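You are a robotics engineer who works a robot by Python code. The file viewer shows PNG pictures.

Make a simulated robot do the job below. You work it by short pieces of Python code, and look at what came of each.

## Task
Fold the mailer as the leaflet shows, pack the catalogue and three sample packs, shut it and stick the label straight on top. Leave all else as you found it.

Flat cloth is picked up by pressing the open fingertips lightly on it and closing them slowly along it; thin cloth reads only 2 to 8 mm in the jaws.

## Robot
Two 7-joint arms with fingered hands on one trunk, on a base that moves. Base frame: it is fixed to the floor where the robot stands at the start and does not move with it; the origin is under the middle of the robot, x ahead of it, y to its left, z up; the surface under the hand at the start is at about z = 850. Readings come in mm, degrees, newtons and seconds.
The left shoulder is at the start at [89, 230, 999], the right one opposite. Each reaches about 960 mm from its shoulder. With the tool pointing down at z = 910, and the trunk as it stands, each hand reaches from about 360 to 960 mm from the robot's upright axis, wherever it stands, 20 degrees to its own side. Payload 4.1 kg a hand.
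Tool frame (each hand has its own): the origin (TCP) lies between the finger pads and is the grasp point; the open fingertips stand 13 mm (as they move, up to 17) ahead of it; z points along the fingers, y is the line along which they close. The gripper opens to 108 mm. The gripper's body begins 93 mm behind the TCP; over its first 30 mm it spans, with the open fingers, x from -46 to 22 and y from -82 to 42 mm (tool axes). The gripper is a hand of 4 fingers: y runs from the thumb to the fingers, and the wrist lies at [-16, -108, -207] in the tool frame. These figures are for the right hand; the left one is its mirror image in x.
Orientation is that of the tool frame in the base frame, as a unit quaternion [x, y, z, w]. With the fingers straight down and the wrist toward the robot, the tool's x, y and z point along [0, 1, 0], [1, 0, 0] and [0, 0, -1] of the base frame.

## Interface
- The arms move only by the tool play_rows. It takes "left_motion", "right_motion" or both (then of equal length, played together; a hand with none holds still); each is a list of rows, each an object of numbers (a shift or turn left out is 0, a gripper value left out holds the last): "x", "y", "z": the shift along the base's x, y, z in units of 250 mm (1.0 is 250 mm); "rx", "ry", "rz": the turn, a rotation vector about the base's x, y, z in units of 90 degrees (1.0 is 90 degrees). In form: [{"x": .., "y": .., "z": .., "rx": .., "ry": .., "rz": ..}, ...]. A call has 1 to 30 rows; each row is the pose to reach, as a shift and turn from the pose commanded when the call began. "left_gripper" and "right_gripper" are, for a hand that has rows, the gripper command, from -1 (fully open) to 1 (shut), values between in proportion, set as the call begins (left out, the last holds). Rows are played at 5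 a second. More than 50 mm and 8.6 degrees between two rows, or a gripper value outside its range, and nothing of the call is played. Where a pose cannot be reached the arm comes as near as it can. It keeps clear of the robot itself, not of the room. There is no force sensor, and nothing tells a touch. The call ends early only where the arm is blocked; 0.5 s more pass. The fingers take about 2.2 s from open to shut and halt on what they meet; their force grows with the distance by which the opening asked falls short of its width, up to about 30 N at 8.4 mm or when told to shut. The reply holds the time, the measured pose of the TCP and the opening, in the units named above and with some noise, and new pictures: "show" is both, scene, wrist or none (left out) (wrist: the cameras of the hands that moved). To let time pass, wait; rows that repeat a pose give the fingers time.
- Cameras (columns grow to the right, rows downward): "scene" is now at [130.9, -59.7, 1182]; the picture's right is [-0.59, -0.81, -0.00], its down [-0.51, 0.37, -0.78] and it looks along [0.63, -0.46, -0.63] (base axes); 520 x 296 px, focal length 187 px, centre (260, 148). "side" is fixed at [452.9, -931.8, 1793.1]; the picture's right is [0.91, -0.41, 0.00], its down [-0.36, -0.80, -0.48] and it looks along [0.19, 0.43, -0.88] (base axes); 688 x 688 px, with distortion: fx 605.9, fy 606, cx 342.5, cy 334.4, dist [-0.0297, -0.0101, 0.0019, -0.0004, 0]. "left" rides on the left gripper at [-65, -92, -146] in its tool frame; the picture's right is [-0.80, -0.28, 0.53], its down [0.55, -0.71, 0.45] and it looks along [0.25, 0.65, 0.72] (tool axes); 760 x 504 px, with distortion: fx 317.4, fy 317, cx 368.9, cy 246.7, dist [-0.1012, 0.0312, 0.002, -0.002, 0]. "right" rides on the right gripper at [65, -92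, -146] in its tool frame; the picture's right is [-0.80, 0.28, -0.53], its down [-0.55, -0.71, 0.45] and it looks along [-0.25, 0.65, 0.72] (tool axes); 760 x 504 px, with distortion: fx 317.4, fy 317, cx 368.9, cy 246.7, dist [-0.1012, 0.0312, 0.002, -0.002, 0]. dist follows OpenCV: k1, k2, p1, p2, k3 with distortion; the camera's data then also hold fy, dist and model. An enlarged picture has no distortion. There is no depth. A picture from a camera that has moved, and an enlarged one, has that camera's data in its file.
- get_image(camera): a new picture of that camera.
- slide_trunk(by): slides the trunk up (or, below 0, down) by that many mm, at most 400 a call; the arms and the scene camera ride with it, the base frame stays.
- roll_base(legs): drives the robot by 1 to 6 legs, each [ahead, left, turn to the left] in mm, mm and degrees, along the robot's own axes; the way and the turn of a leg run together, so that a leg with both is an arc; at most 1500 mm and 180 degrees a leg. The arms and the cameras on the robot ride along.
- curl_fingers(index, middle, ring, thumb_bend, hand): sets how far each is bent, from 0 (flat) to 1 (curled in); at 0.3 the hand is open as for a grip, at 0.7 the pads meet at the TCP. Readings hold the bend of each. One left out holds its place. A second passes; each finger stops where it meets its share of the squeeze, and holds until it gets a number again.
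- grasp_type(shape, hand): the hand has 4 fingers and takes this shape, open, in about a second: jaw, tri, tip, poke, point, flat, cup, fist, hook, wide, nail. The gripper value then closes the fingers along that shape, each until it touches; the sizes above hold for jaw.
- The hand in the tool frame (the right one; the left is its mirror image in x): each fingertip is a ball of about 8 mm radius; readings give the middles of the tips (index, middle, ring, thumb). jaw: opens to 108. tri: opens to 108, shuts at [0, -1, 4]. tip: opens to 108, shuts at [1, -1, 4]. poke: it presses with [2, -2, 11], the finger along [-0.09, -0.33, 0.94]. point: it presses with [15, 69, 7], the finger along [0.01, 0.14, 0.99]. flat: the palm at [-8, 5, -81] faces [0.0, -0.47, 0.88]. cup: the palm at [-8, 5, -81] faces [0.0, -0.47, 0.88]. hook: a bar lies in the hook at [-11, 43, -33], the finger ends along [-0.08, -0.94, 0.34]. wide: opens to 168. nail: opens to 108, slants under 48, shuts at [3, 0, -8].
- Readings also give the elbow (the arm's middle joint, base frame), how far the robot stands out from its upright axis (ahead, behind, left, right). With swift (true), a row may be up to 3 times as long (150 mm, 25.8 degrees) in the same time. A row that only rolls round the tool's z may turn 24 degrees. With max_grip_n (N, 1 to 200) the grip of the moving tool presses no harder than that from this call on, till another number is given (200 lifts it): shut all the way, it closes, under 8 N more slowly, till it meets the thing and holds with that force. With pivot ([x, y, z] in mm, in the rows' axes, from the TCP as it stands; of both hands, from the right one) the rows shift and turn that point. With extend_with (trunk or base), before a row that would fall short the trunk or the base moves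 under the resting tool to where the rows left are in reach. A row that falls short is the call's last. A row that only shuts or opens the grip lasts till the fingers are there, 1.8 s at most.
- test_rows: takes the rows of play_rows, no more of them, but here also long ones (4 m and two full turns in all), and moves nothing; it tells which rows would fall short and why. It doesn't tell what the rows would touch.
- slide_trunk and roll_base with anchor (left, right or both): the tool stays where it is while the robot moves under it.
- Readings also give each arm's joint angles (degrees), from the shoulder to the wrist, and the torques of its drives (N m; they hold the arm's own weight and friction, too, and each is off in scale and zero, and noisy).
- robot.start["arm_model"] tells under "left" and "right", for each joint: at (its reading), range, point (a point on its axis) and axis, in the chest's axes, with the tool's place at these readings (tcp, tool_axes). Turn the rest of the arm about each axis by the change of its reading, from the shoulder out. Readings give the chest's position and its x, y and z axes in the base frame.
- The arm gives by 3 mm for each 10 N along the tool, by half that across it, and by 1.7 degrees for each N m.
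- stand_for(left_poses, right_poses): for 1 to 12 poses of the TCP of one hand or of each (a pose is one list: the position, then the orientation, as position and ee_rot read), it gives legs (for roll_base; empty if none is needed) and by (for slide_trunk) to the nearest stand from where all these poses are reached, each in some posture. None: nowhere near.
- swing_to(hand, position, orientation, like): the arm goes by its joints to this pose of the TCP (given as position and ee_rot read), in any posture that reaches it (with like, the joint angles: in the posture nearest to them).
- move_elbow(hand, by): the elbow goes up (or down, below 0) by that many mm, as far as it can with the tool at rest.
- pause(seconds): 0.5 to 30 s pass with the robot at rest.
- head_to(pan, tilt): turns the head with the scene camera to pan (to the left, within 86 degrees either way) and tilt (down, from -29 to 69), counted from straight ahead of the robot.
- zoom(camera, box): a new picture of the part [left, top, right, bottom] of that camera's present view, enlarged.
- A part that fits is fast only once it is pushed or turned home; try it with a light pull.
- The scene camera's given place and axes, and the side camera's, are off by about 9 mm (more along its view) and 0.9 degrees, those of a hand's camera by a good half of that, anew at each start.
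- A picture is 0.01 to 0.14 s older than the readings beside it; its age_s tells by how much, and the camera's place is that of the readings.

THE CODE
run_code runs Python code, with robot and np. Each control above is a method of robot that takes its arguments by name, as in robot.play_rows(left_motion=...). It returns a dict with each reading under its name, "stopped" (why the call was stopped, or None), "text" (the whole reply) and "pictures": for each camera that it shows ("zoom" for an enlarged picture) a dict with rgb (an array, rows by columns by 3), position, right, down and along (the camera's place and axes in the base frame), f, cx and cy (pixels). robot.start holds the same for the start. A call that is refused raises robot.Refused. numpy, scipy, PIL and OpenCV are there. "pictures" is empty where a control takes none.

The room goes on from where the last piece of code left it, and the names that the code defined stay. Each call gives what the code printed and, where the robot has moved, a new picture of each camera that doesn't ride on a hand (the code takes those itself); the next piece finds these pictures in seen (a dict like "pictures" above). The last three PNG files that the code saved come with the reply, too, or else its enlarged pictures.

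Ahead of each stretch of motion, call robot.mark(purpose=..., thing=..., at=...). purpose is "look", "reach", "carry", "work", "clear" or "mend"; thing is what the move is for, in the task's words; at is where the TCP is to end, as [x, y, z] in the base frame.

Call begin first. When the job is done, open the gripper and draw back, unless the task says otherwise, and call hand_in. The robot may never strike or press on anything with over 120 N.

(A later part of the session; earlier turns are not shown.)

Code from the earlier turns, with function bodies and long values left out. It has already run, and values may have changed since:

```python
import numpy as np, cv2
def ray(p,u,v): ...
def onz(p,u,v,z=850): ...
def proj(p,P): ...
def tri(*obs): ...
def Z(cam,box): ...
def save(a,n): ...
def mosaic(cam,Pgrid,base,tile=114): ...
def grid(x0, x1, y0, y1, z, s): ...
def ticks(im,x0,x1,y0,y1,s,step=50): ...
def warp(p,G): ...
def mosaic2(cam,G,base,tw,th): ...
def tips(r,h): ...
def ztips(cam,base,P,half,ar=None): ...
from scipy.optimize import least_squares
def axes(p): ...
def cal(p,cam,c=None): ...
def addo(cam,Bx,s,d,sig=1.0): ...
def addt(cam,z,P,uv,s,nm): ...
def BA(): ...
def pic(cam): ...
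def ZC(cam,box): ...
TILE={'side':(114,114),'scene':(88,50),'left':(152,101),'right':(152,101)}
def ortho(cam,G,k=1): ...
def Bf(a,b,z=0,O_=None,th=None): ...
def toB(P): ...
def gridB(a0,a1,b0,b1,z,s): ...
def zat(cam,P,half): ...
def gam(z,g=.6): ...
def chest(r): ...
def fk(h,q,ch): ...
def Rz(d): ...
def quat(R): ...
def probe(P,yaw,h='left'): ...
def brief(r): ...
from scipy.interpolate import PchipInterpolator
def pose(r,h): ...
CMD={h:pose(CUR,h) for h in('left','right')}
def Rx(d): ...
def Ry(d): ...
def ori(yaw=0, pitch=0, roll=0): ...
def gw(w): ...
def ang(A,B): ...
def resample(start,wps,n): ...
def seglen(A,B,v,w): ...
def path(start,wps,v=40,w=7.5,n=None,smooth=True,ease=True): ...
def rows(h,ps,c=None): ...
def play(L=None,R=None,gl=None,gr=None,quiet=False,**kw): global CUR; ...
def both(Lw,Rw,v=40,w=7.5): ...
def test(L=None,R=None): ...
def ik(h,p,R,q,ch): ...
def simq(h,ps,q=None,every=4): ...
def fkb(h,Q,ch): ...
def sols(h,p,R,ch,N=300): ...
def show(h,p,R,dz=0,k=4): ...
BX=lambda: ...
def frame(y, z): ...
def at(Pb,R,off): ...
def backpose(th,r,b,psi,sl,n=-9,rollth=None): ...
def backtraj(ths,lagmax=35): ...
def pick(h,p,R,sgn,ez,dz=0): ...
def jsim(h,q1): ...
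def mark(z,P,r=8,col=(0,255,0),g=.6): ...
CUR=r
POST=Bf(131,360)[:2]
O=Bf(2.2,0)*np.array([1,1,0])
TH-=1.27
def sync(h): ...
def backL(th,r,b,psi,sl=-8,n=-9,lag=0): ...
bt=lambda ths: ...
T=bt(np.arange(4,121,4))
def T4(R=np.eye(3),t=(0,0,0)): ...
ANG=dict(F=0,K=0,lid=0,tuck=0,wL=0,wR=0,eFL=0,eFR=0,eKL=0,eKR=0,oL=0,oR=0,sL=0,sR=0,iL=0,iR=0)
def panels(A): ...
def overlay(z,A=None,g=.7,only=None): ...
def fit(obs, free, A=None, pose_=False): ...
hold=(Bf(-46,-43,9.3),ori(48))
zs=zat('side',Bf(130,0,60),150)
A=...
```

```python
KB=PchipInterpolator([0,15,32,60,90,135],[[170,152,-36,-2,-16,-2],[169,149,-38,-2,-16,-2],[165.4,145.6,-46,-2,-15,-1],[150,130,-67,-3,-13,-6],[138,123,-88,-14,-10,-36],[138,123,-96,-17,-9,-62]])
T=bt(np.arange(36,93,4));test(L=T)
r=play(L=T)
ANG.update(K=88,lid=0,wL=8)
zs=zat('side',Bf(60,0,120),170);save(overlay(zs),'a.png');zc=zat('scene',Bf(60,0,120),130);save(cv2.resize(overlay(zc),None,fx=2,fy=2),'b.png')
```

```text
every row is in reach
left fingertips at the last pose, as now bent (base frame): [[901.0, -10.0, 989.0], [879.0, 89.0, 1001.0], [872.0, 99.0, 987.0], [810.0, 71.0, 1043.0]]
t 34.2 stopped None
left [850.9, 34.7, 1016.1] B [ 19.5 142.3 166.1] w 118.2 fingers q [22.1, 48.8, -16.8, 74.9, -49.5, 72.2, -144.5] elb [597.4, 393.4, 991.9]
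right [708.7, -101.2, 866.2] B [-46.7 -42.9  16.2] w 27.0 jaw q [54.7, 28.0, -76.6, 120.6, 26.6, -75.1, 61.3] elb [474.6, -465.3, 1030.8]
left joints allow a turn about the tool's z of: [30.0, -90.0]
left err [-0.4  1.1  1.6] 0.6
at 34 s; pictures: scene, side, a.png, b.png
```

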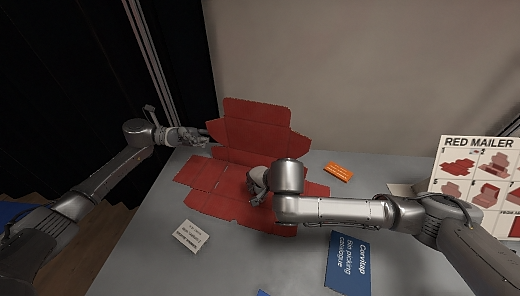

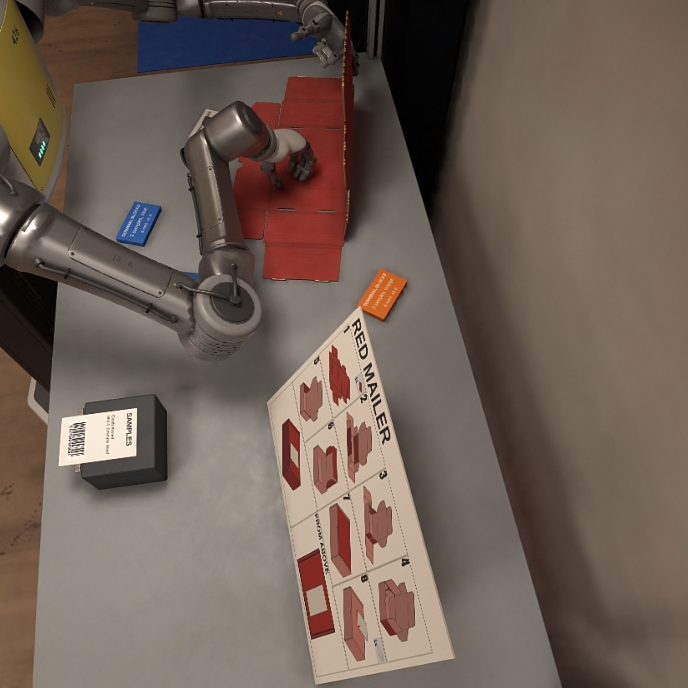

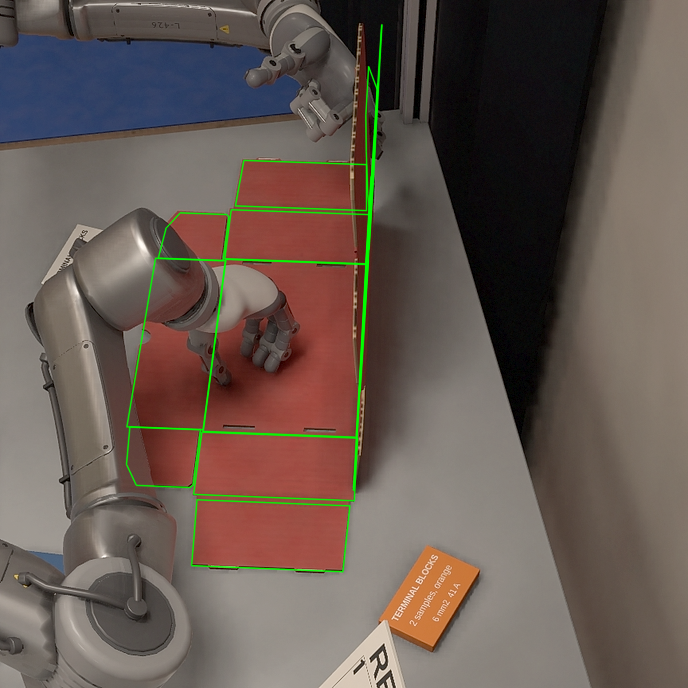

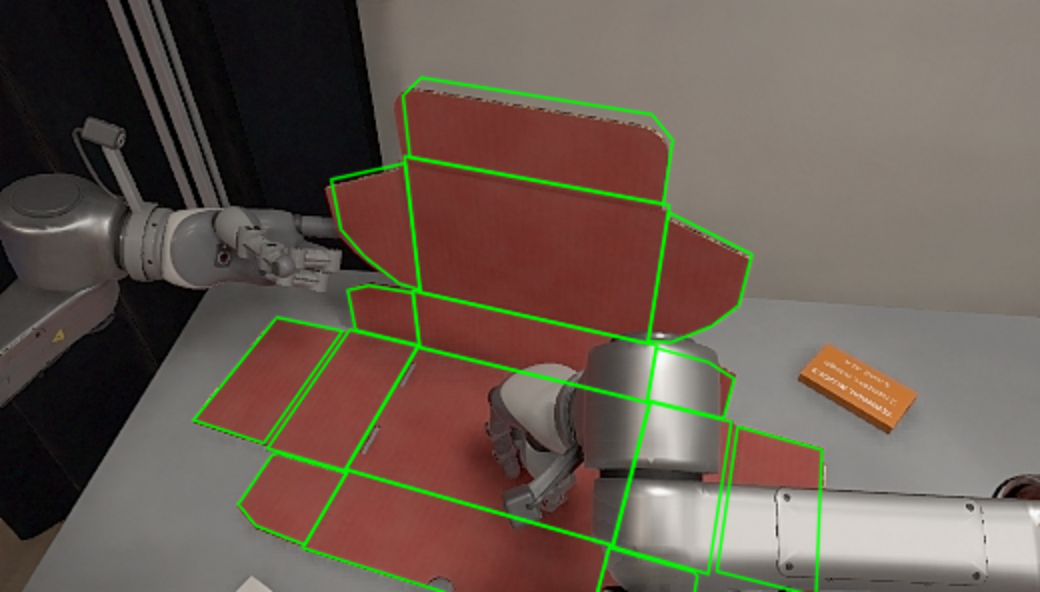

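```python
za=zat('side',Bf(70,-60,120),110);save(gam(za),'a.png')
r=play(L=bt(np.arange(96,113,4)),quiet=True)
zb=zat('side',Bf(40,-30,120),150);A=dict(ANG);A.update(K=107,lid=5);save(overlay(zb,A),'b.png')
r=play(L=bt(np.arange(107,76,-5)))
zs=zat('side',Bf(70,-30,120),150);save(overlay(zs),'c.png')
```

```text
left err [-0.3  1.1  1.9] 0.5
t 38.0 stopped None
left [882.5, 17.5, 1009.9] B [ 55.5 141.1 159.9] w 116.5 fingers q [23.0, 44.2, -15.7, 71.3, -48.8, 67.8, -144.5] elb [600.3, 370.4, 974.4]
right [708.9, -100.9, 866.2] B [-46.7 -42.6  16.2] w 26.7 jaw q [54.7, 28.0, -76.6, 120.7, 26.5, -75.1, 61.4] elb [474.6, -465.3, 1030.8]
left joints allow a turn about the tool's z of: [30.0, -90.0]
left err [-0.2  2.8  0. ] 0.3
at 38 s; pictures: scene, side, a.png, b.png, c.png
```

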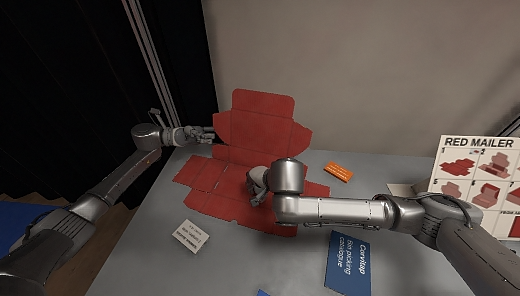

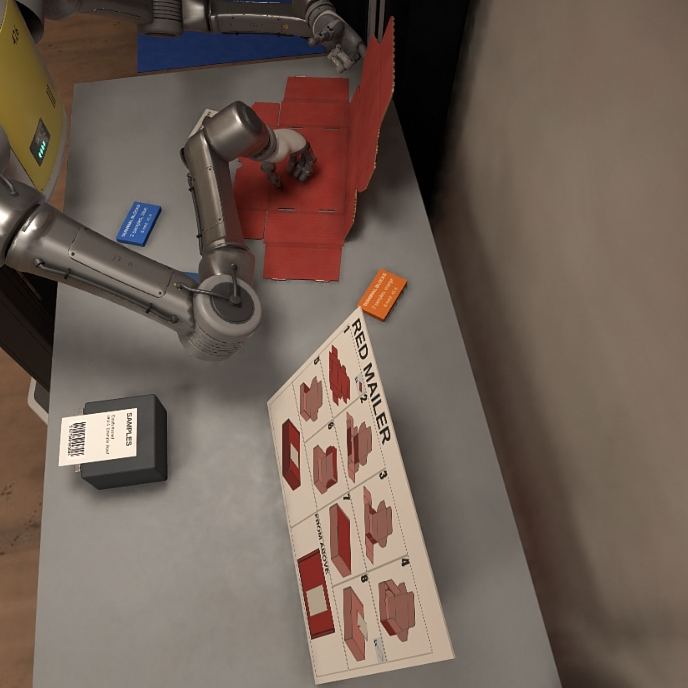

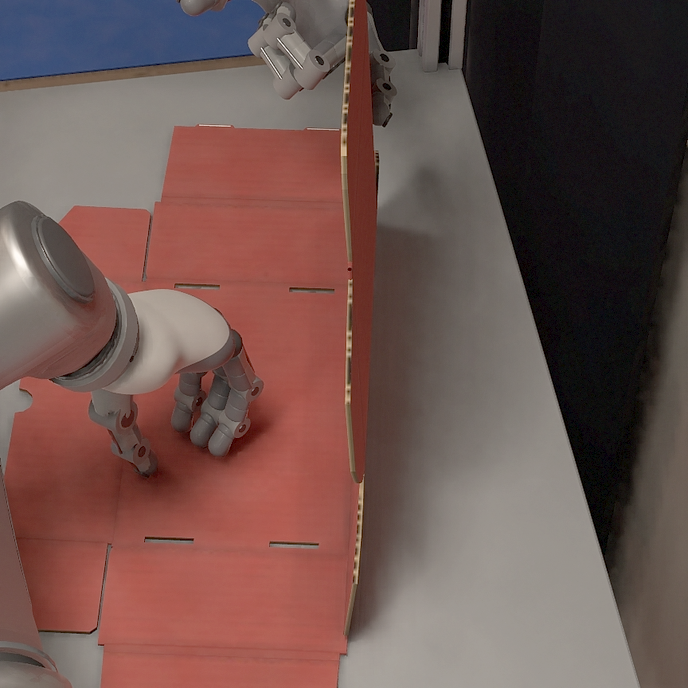

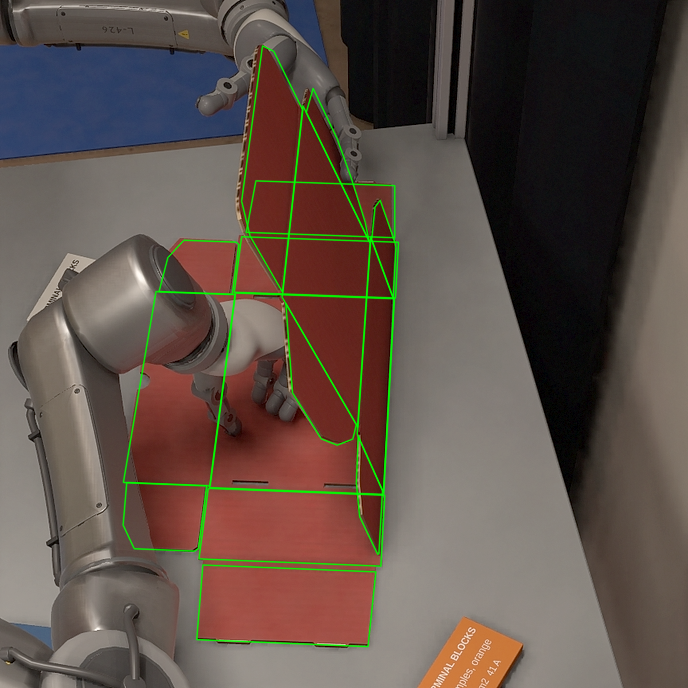

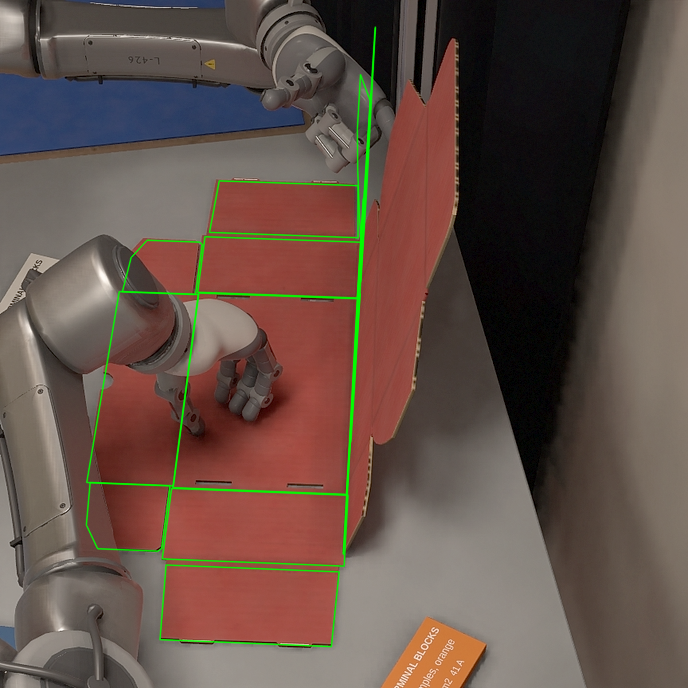

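```python
A,_=fit([(zs,'lid',2,425,105),(zs,'lid',3,425,294),(zs,'wR',4,414,388),(zs,'wL',4,412,80),(zs,'eKR',3,365,515),(zs,'K',3,372,436),(zs,'tuck',3,455,40),(zs,'tuck',4,457,212)],['K','lid','wL','wR','eKR','tuck'])
tl=tips(CUR,'left');print(toB(tl[0]))
save(mark(zat('left',tl[0],130),tl[:1]),'a.png');save(overlay(zs,A),'b.png')
print(CUR['left_joint torques'])
```

```text
{'K': 74.0, 'lid': 3.1, 'wL': 4.7, 'wR': -2.5, 'eKR': -1.3, 'tuck': -3.3} res mm [ 1.6 -1.9 -2.   1.  -0.6  3.7 -0.1  0.7 -0.5  2.5  0.3 -0.5  2.5  0.8
  0.1 -9.9]
[119.9 128.5 136.4]
[17.77, 11.76, 5.99, 6.62, 1.5, -0.01, -0.38]
at 38 s; pictures: a.png, b.png
```

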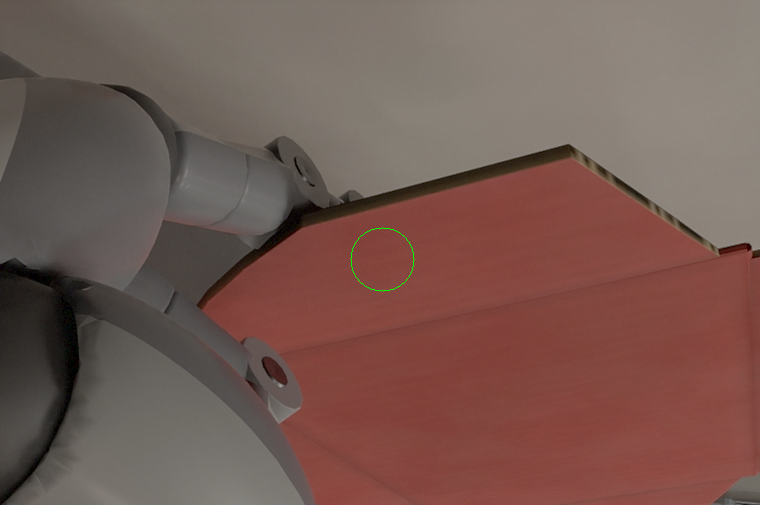

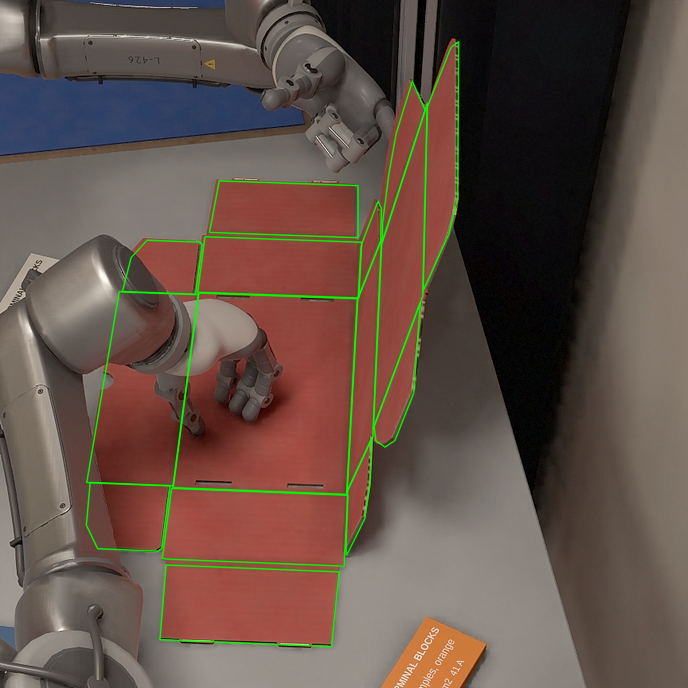

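```python
r=play(L=bt(np.arange(72,51,-5)),quiet=True)
zs=zat('side',Bf(110,-30,110),150);A=dict(ANG);A.update(K=52,lid=0,wL=0);save(overlay(zs,A),'a.png')
tl=tips(CUR,'left');save(mark(zat('left',tl[0],200),tl[:1]),'b.png')
```

```text
left err [1.8 0.  0. ] 0.6
at 39 s; pictures: scene, side, a.png, b.png
```

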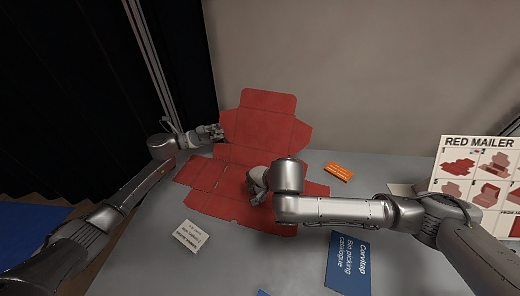

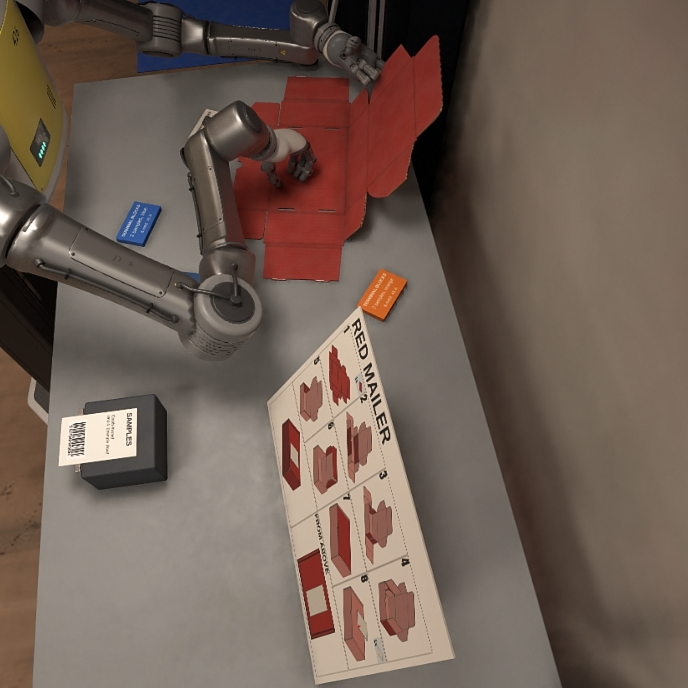

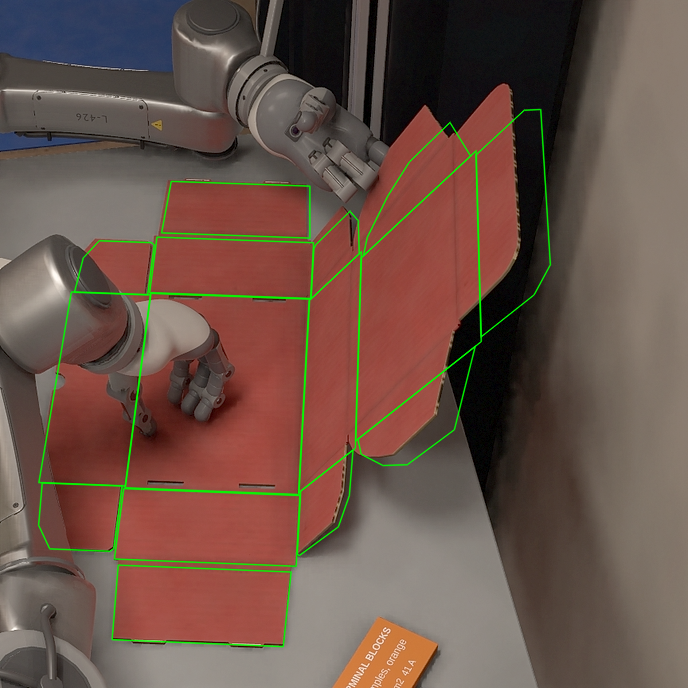

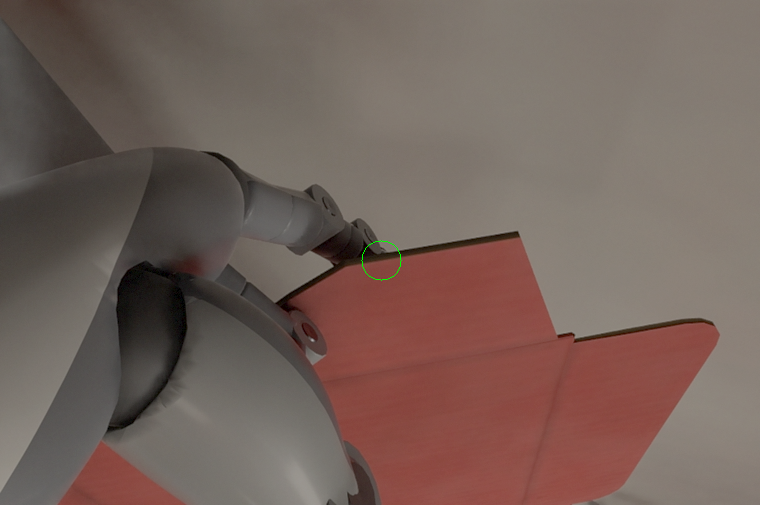

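```python
A,_=fit([(zs,'lid',2,450,135),(zs,'lid',3,459,324),(zs,'wR',4,436,413),(zs,'wL',4,425,105),(zs,'eKR',3,333,520),(zs,'K',3,348,441),(zs,'tuck',3,507,85)],['K','lid','wL','wR','eKR','tuck'])
za=zat('side',Bf(130,-140,100),75);save(overlay(za,A),'a.png')
zb=zat('side',Bf(170,100,160),75);save(overlay(zb,A),'b.png')
zl=zat('left',Bf(180,110,170),220);save(overlay(zl,A,only=['lid','wL','tuck']),'c.png')
```

```text
{'K': 58.3, 'lid': 0.3, 'wL': 5.1, 'wR': -1.7, 'eKR': 0.1, 'tuck': 1.4} res mm [ 2.1 -0.5 -2.7  1.4 -1.7  3.7 -0.2  0.3 -1.2  2.7 -1.   2.1  0.1 -0.2]
at 39 s; pictures: a.png, b.png, c.png
```

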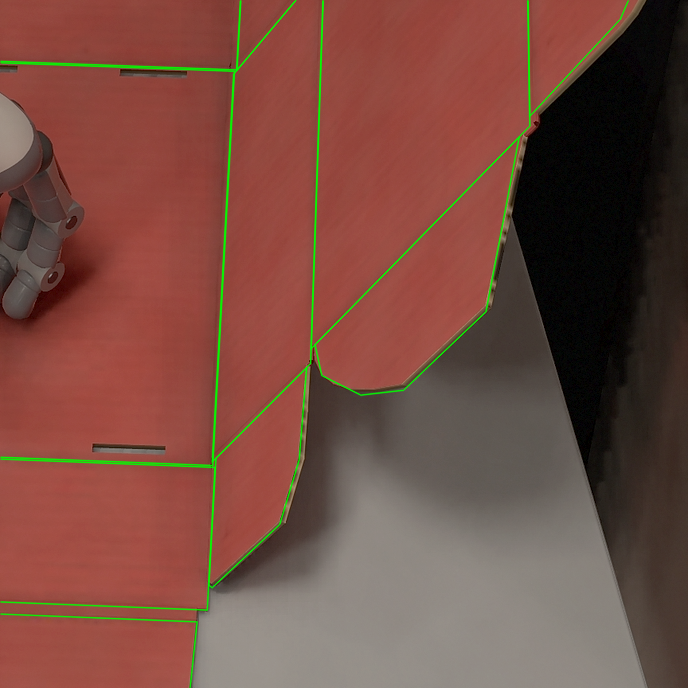

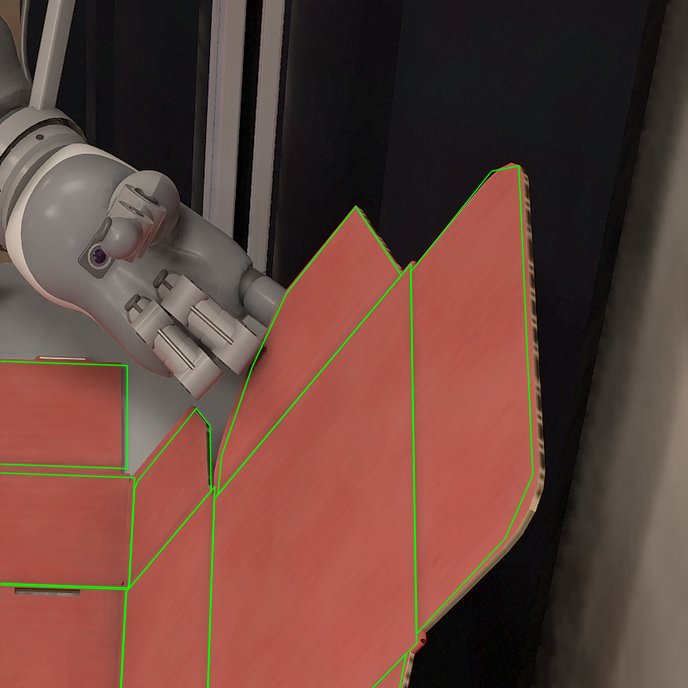

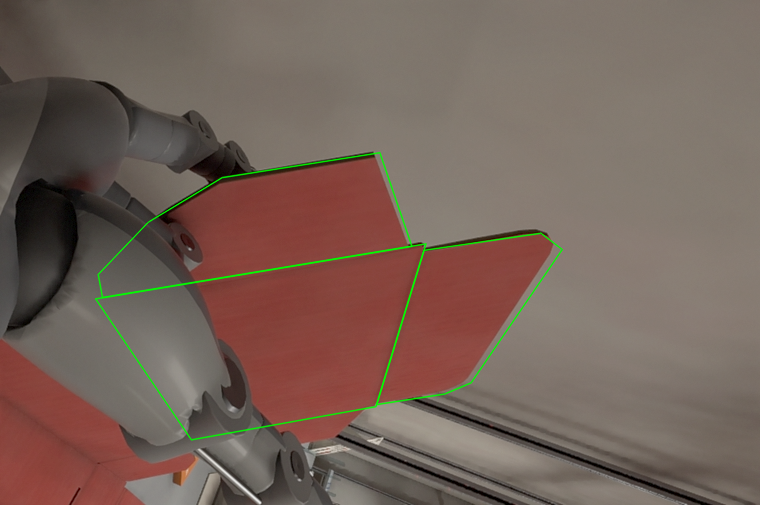

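```python
KB=PchipInterpolator([0,15,32,60,90,135,160],[[170,152,-36,-2,-16,-2],[169,149,-38,-2,-16,-2],[165.4,145.6,-46,-2,-15,-1],[150,130,-67,-3,-13,-6],[138,123,-88,-14,-10,-36],[134,121,-96,-15,-9,-66],[134,121,-99,-12,-9,-82]])
T=bt(np.arange(57,146,5));simq('left',T);test(L=T)
for t in(120,135,145):
    p,R=bt([t])[0];print(t,[toB(p+R@np.array(o)) for o in([16,-108,-207],[30,31,-86],[7,-61,2],[30,18,-39])])
hold2=(Bf(0,-240,11.5),ori(85))
Rp=path(CMD['right'],[(Bf(-44,-55,40),ori(50)),(Bf(-15,-190,50),ori(75)),(Bf(0,-238,28),ori(85)),hold2],v=35);simq('right',Rp);test(R=Rp)
```

```text
left 3 [  22   42  -16   72  -48   63 -145] e 0 elbB [-357.  323.  112.] wrB [-25. 350. 141.]
left 7 [  23   49  -18   75  -49   72 -144] e 0 elbB [-365.  353.  142.] wrB [-34. 368. 177.]
left 11 [  14   51  -14   85  -52   68 -149] e 0 elbB [-418.  363.  133.] wrB [-87. 364. 172.]
left 15 [   4   48   -9   91  -54   65 -158] e 0 elbB [-473.  351.  109.] wrB [-141.  357.  139.]
left 17 [  -1   46   -6   92  -55   64 -163] e 0 elbB [-499.  337.   93.] wrB [-167.  353.  116.]
every row is in reach
left fingertips at the last pose, as now bent (base frame): [[804.0, 36.0, 941.0], [774.0, 133.0, 941.0], [771.0, 142.0, 926.0], [697.0, 109.0, 961.0]]
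120 [array([-108.9,  361.2,  161. ]), array([-17.7, 215.4,  93.3]), array([-104.9,  146.9,  159.9]), array([-38.2, 172. , 101.7])]
135 [array([-148.7,  356.2,  132.5]), array([-46.7, 214.6,  71.7]), array([-137.7,  142.2,  128.2]), array([-66.6, 170.5,  77.3])]
145 [array([-175.2,  350.8,  108.7]), array([-64.4, 213.6,  53.3]), array([-156. ,  137.3,  103.5]), array([-82.9, 168.7,  57.4])]
right 3 [ 57  48 -74 129  44 -58  38] e 0 elbB [-101. -582.  253.] wrB [ -57. -242.  256.]
right 7 [ 60  62 -79 123  73 -38  -4] e 0 elbB [-130. -650.  315.] wrB [   7. -349.  219.]
every row is in reach
right fingertips at the last pose, as now bent (base frame): [[662.0, -278.0, 858.0], [678.0, -288.0, 858.0], [692.0, -297.0, 862.0], [648.0, -320.0, 859.0]]
at 39 s; pictures: scene, side
```

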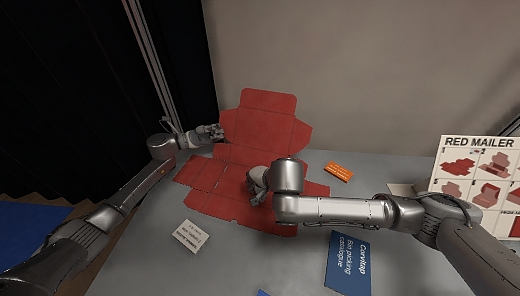

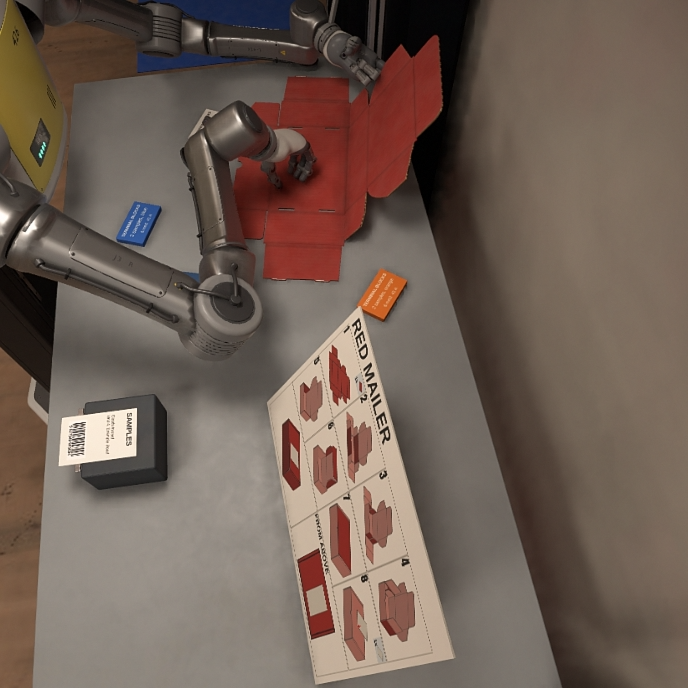

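```python
robot.mark(purpose='reach',thing='mailer side panel, to hold it down',at=hold2[0].tolist())
play(R=Rp,quiet=True)
robot.mark(purpose='work',thing='mailer back wall',at=bt([137])[0][0].tolist())
r=play(L=bt(np.arange(57,138,5)))
A=dict(ANG);A.update(K=132,lid=4,wL=8,tuck=0)
zs=zat('side',Bf(0,0,90),150);save(overlay(zs,A),'a.png')
```

```text
right err [ 0.6 -1.8  4.3] 0.3
t 45.4 stopped None
left [756.1, 74.2, 959.9] B [-82.9 135.1 109.9] w 116.2 fingers q [1.5, 47.0, -7.1, 91.3, -53.9, 64.8, -161.4] elb [486.9, 440.0, 950.8]
right [662.1, -300.1, 866.1] B [   0.7 -241.6   16.1] w 26.9 jaw q [60.0, 61.8, -78.4, 123.4, 73.8, -39.5, -4.3] elb [361.0, -608.2, 1164.6]
left joints allow a turn about the tool's z of: [10.0, -140.0]
left err [-0.3  1.8  1.3] 0.6
at 45 s; pictures: scene, side, a.png
```

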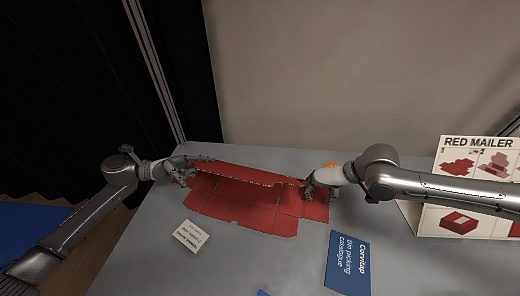

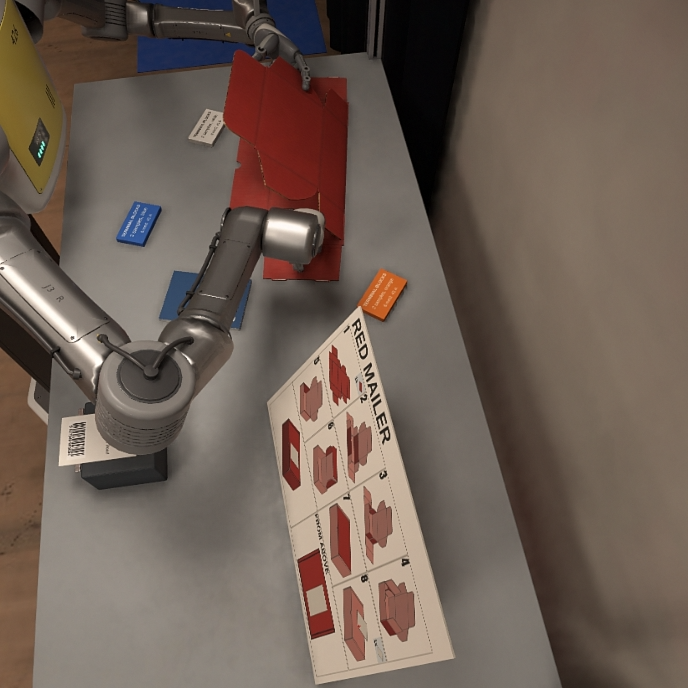

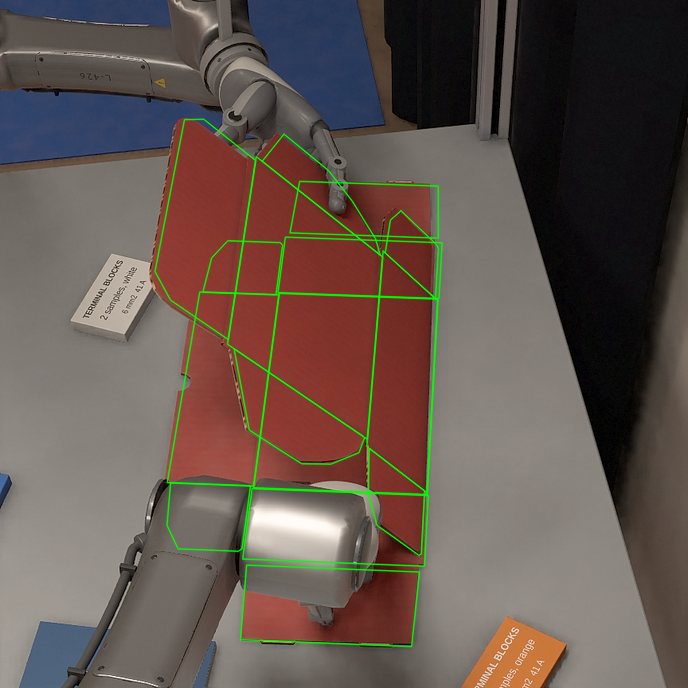

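```python
r=play(L=bt(np.arange(131,82,-6)),quiet=True)
A=dict(ANG);A.update(K=85,lid=0,wL=5,tuck=0)
zs=zat('side',Bf(60,0,110),150);save(overlay(zs,A),'a.png')
tl=tips(CUR,'left');print(toB(tl[0]));save(mark(zat('side',tl[0],40),tl[:1]),'b.png')
```

```text
left err [-0.2  0.1  0.5] 0.3
[104.6 125.3 138.9]
at 48 s; pictures: scene, side, a.png, b.png
```

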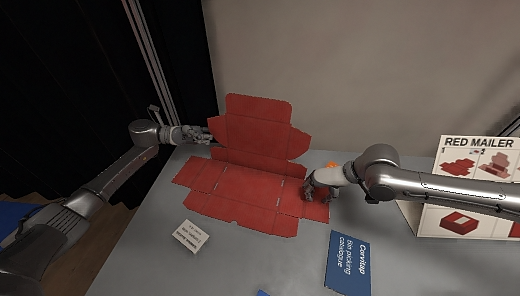

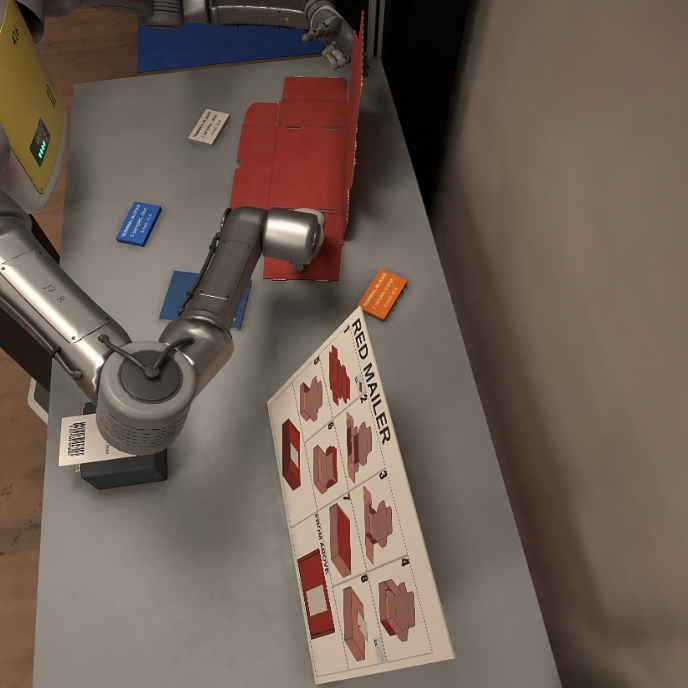

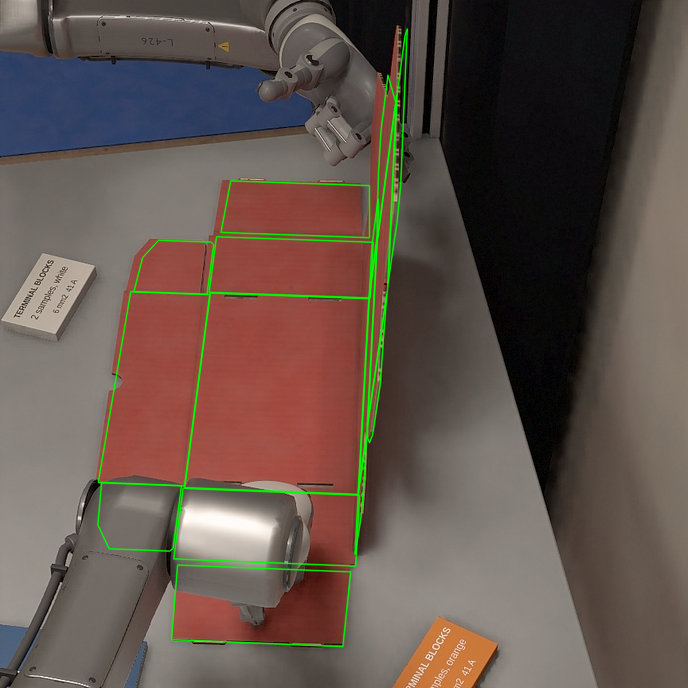

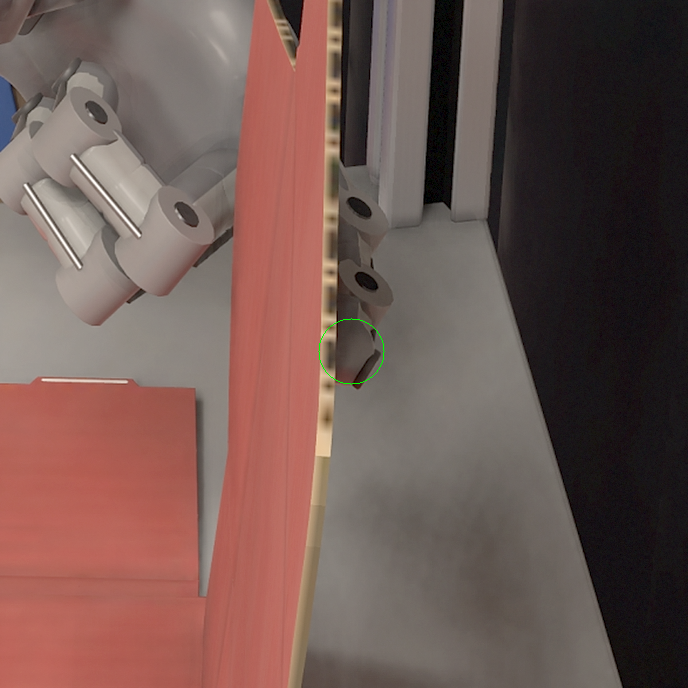

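```python
def reframe(da,db,dth):
    global O,TH
    O=Bf(da,db)*np.array([1,1,0]);TH+=dth
def rigid(pairs,apply=True):
    # pairs: (model a,b),(seen a,b)
    M=np.array([p[0] for p in pairs],float);S_=np.array([p[1] for p in pairs],float)
    m,s=M.mean(0),S_.mean(0);H=(M-m).T@(S_-s);t=np.arctan2(H[0,1]-H[1,0],H[0,0]+H[1,1])
    R=np.array([[np.cos(t),-np.sin(t)],[np.sin(t),np.cos(t)]]);d=s-R@m
    print('da,db',d,'dth',round(np.degrees(t),2),'res',np.round(M@R.T+d-S_,1).tolist())
    if apply: reframe(d[0],d[1],np.degrees(t))
def slots(cam='side',apply=True,which=((1,1),(1,-1),(-1,1),(-1,-1))):
    pr=[]
    for sa,sb in which:
        a0,b0=40.3*sa,114.3*sb;s=4
        z=zat(cam,Bf(a0,b0,2.5),TILE[cam][0]/2);g=grid(a0-30,a0+30,b0-14,b0+14,2.5,s)
        im=warp(z,Bf(g[...,0],g[...,1],g[...,2])).astype(float)
        red=(im[...,0]-im[...,1])/(im[...,0]+im[...,1]+1);m=(red<0.6*np.median(red)).astype(np.uint8)
        n,lab,st,ce=cv2.connectedComponentsWithStats(m)
        c=[i for i in range(1,n) if 26*s<st[i,3]<38*s and st[i,2]<10*s]
        if c:
            i=c[0];pr.append(((a0,b0),(a0+30-(st[i,1]+st[i,3]/2)/s,b0+14-(st[i,0]+st[i,2]/2)/s)))
    print(len(pr),'slots');
    if len(pr)>1: rigid(pr,apply)
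slots()
A,_=fit([(zs,'tuck',3,400,28),(zs,'lid',3,385,285),(zs,'wL',4,380,74),(zs,'eKR',3,361,512)],['K','lid','wL'],A)
ANG.update(A)
za=zat('side',Bf(80,-130,110),80);save(overlay(za,A,only=['K','lid','eKR','wR','tuck']),'a.png')
zc=zat('scene',Bf(30,0,110),110);save(cv2.resize(overlay(zc),None,fx=2,fy=2),'b.png')
```

```text
2 slots
da,db [-3.6 -0. ] dth 0.97 res [[-0.2, -0.0], [0.2, 0.0]]
{'K': 84.6, 'lid': 0.6, 'wL': 5.0} res mm [-0.  -0.8  0.1  0.6  0.  -0.4 -0.2  1.8]
at 48 s; pictures: a.png, b.png
```

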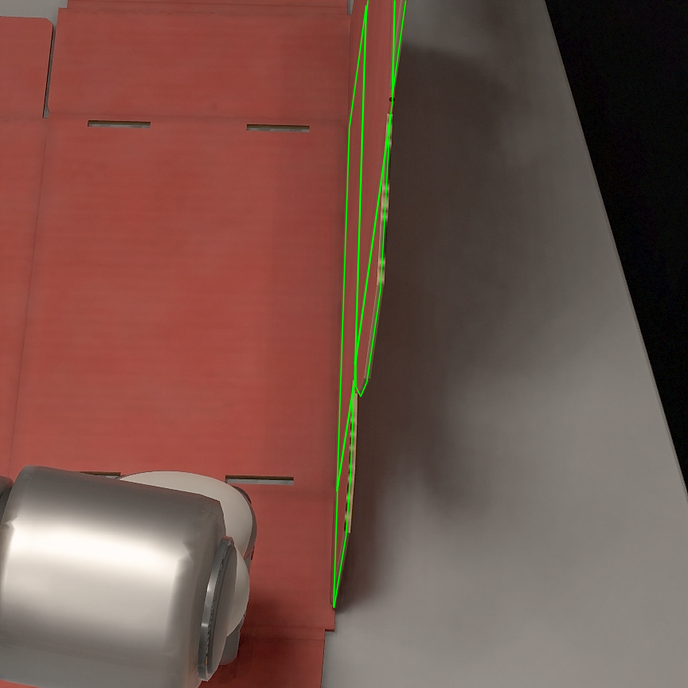

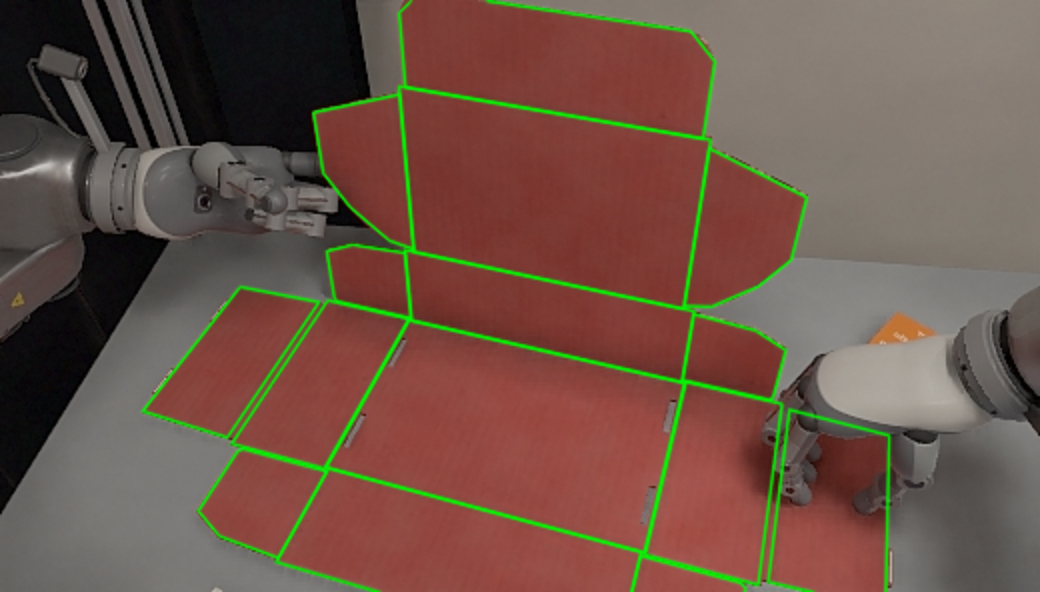

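```python
KP={'Lscoop':('left',Bf(-125,40,15),ori(0,12)),'Lscoop2':('left',Bf(0,40,65),ori(0,5)),'Lside':('left',Bf(0,255,15),ori(-90,12)),'Rhold':('right',Bf(15,-65,15),ori(80))}
for dz in(100,160):
    for n,(h,p,R) in KP.items():
        print(dz,n);show(h,p,R,dz,4)
```

```text
100 Lscoop
    [-19   6 -28 130 -16 -63  16] m 14 elb [-594   81   94]
    [  2  43 -58 129 -22 -70  68] m 14 elb [-489  313  165]
    [  48   56 -113  130  -22  -80  116] m 13 elb [-278  367  323]
    [  71   47 -140  130  -18  -85  141] m 6 elb [-177  305  400]
100 Lscoop2
    [  26   43  -35  117 -158   77 -134] m 6 elb [-327  321  218]
    [  45   54  -59  117 -154   70 -112] m 10 elb [-264  356  321]
    [  92   45 -120  117 -155   56  -60] m 8 elb [-137  255  532]
    [ 102   35 -134  117 -158   53  -42] m 5 elb [-113  181  573]
    [  7   2 -20 119  -7 -84  15] m 24 elb [-414   83   88]
    [ 20  36 -47 122   5 -80  56] m 21 elb [-360  283  170]
    [ 56  56 -95 124   8 -68 101] m 20 elb [-240  357  367]
    [  93   46 -142  122    1  -56  143] m 5 elb [-141  263  529]
100 Lside
    [  30   30   16   47 -117  109   67] m 6 elb [-290  275  202]
    [ 37  54 -52  49 -54  80  65] m 34 elb [-298  365  297]
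    [ 51  61 -91  54 -23  69  54] m 46 elb [-273  380  364]
    [  72   58 -136   63   15   63   34] m 10 elb [-217  356  437]
    [  28   30    8   72   76 -109  -88] m 5 elb [-301  271  192]
    [ 29  46 -17  72  99 -91 -87] m 23 elb [-318  342  247]
    [ 47  61 -63  69 133 -69 -99] m 30 elb [-282  385  363]
    [  63   61  -93   65  157  -64 -113] m 7 elb [-239  371  418]
100 Rhold
    [  24   -6   -5   83 -150   87  123] m 13 elb [-269 -330  129]
    [  45   25  -54   79 -112   54  152] m 20 elb [-132 -473  238]
    [  81   29 -116   80  -56    9  144] m 27 elb [ -42 -427  432]
    [ 104   11 -139   97  139   17  -22] m 8 elb [ -59 -278  540]
    [ 22  -9 -19  94  26 -89 -40] m 13 elb [-288 -304  127]
    [ 44  26 -64 100  52 -55  -1] m 44 elb [-140 -481  231]
    [  80   31 -116   97   33  -13   54] m 30 elb [ -45 -442  426]
    [ 102   12 -140   78 -113  -14 -130] m 6 elb [ -54 -288  527]
160 Lscoop
    [-20   8 -28 120 -18 -52  22] m 24 elb [-606   96  158]
    [ -1  40 -58 119 -27 -60  71] m 24 elb [-505  298  214]
    [  37   53 -105  120  -26  -73  113] m 24 elb [-317  360  332]
    [  66   42 -141  121  -20  -82  144] m 6 elb [-178  288  418]
160 Lscoop2
    [  3  -1 -17 112  -9 -73  11] m 21 elb [-442   58  144]
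    [ 18  37 -52 115   1 -71  61] m 29 elb [-371  286  227]
    [  54   53 -100  116    2  -63  105] m 28 elb [-237  344  401]
    [  86   42 -141  114   -2  -57  146] m 5 elb [-133  254  535]
160 Lside
    [  32   26   27   37 -132  106   56] m 8 elb [-275  254  259]
    [ 37  47 -54  36 -54  81  57] m 34 elb [-281  333  328]
    [ 47  53 -90  42 -22  71  49] m 39 elb [-262  350  374]
    [  65   51 -137   52   21   66   31] m 9 elb [-209  334  440]
    [  31   23   16   60   61 -110 -101] m 5 elb [-277  232  244]
    [ 30  40 -17  61  94 -91 -96] m 24 elb [-303  315  288]
    [  44   54  -59   59  129  -72 -105] m 34 elb [-270  358  377]
    [  59   54  -93   53  158  -66 -119] m 5 elb [-222  343  430]
160 Rhold
    [  22   -5   -6   75 -149   78  118] m 15 elb [-277 -338  183]
    [  44   23  -59   71 -110   47  145] m 26 elb [-143 -462  282]
    [  74   26 -116   73  -49    8  132] m 30 elb [ -54 -422  436]
    [  96    8 -140   90  138   17  -23] m 6 elb [ -57 -275  542]
    [ 21  -4 -25  87  30 -78 -40] m 18 elb [-286 -335  180]
    [ 41  23 -65  92  51 -50  -7] m 46 elb [-158 -468  267]
    [  72   28 -114   89   34  -13   47] m 32 elb [ -57 -437  428]
    [  93   10 -139   71 -119  -12 -128] m 8 elb [ -52 -292  526]
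at 48 s; pictures: none, as the robot has not moved
```

```python
sync('left');p,R=CMD['left']
e=lambda a,b,z: BX()@np.array([a,b,z],float)
Lw=[(p+e(-3,68,0),R),(p+e(-70,105,15),R),(p+e(-170,70,40),Rz(25)@R)]
Rw=[(Bf(2,-236,45),ori(85)),(Bf(10,-170,62),ori(82))]
Lp,Rp=both(Lw,Rw,v=35);simq('left',Lp);test(Lp,Rp)
robot.mark(purpose='clear',thing='mailer back wall',at=Lw[-1][0].tolist())
r=play(Lp,Rp)
robot.mark(purpose='reach',thing='mailer front wall',at=Bf(-140,40,70).tolist())
r=robot.slide_trunk(by=100);CUR=r;brief(r);sync('left');sync('right')
r=robot.grasp_type(shape='nail',hand='left');CUR=r;print(r['left_fingertips'],r['left_gripper_width'])
V=(Bf(-135,45,95),ori(0,10))
qV=pick('left',*V,-1,290);jsim('left',qV)
```

```text
left 3 [  21   53  -14   64  -43   82 -150] e 0 elbB [-372.  378.  161.] wrB [-51. 467. 173.]
left 7 [ -12   57    5  102  -44   53 -139] e 0 elbB [-560.  388.  157.] wrB [-230.  415.  200.]
left 8 [ -19   56    9  110  -46   46 -136] e 0 elbB [-600.  380.  160.] wrB [-270.  392.  206.]
every row is in reach
left fingertips at the last pose, as now bent (base frame): [[809.0, 143.0, 1029.0], [747.0, 222.0, 1037.0], [736.0, 227.0, 1023.0], [694.0, 176.0, 1082.0]]
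right fingertips at the last pose, as now bent (base frame): [[702.0, -219.0, 909.0], [718.0, -230.0, 909.0], [732.0, -239.0, 913.0], [687.0, -261.0, 910.0]]
t 50.7 stopped None
left [746.1, 163.1, 1052.3] B [-124.5  212.3  202.3] w 116.0 fingers q [-20.1, 54.7, 10.2, 109.8, -47.0, 47.5, -136.3] elb [384.3, 512.7, 1006.5]
right [696.8, -241.7, 912.3] B [   6.2 -173.9   62.3] w 26.4 jaw q [65.5, 54.7, -75.8, 123.0, 70.9, -45.6, 7.5] elb [411.5, -584.4, 1165.6]
left joints allow a turn about the tool's z of: [50.0, -360.0]|right joints allow a turn about the tool's z of: [140.0, -190.0]
left err [-2.1  2.  -1.5] 0.3
right err [-3.8 -3.9  0.3] 0.2
t 52.5 stopped None
left [747.5, 161.7, 1151.9] B [-122.6  211.7  301.9] w 116.0 fingers q [-20.0, 55.0, 10.2, 110.0, -46.9, 47.2, -135.9] elb [383.5, 515.6, 1105.6]
right [698.6, -242.1, 1013.0] B [   8.  -173.5  163. ] w 26.4 jaw q [66.3, 55.0, -76.6, 123.2, 71.2, -45.1, 7.8] elb [413.9, -582.8, 1269.1]
[[-1.0, 61.3, 2.7], [9.8, -5.2, -52.5], [26.8, -7.7, -61.9], [7.2, -61.2, 1.9]] 105.9
Traceback (most recent call last):
  File "code44", line 13, in <module>
    qV=pick('left',*V,-1,290);jsim('left',qV)
  File "code22", line 4, in pick
    idx=np.where((Q[:,5]*sgn>0)&(mg>8))[0];i=idx[np.argmin(np.abs(toB(pts[idx,3])[:,2]-ez))]
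                                                 ~~~~~~~~~^^^^^^^^^^^^^^^^^^^^^^^^^^^^^^^^^
ValueError: attempt to get argmin of an empty sequence
at 53 s; pictures: scene, side
```

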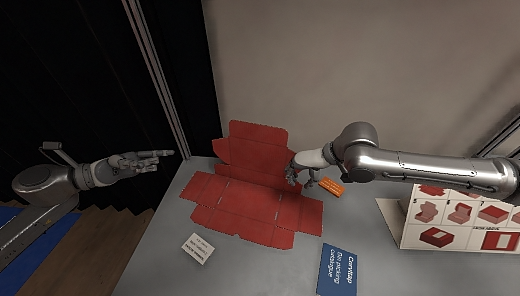

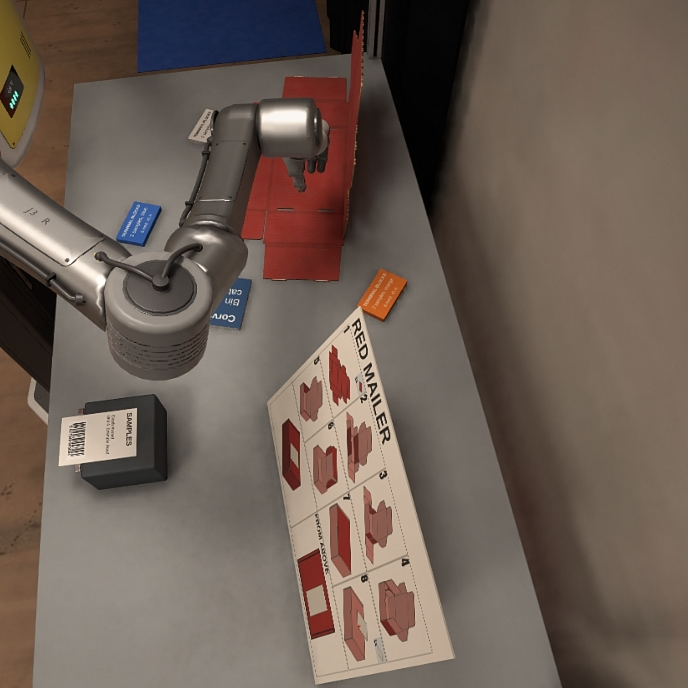

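```python
V=(Bf(-105,60,75),ori(-8,4))
show('left',*V,0,5)
qV=pick('left',*V,-1,260);jsim('left',qV)
```

```text
[   0   30   -8  133 -156   83 -166] m 6 elb [-476  259  128]
    [   5   40  -17  133 -154   80 -153] m 10 elb [-451  315  168]
    [  18   55  -35  133 -153   73 -133] m 11 elb [-395  381  252]
    [  27   61  -46  133 -153   71 -123] m 10 elb [-362  398  297]
    [  62   66  -88  135 -159   65  -92] m 5 elb [-260  389  428]
    [ -6  -1 -16 137  -2 -91  -2] m 7 elb [-498   58   79]
    [ -3  18 -26 138   3 -87  19] m 6 elb [-498  178   94]
    [ 36  65 -83 139   0 -69  86] m 5 elb [-342  405  329]
    [  59   67 -111  138   -6  -65  106] m 5 elb [-278  397  410]
    [  83   59 -139  136  -12  -63  129] m 7 elb [-203  347  494]
Traceback (most recent call last):
  File "code45", line 4, in <module>
    qV=pick('left',*V,-1,260);jsim('left',qV)
  File "code22", line 4, in pick
    idx=np.where((Q[:,5]*sgn>0)&(mg>8))[0];i=idx[np.argmin(np.abs(toB(pts[idx,3])[:,2]-ez))]
                                                 ~~~~~~~~~^^^^^^^^^^^^^^^^^^^^^^^^^^^^^^^^^
ValueError: attempt to get argmin of an empty sequence
at 53 s; pictures: none, as the robot has not moved
```

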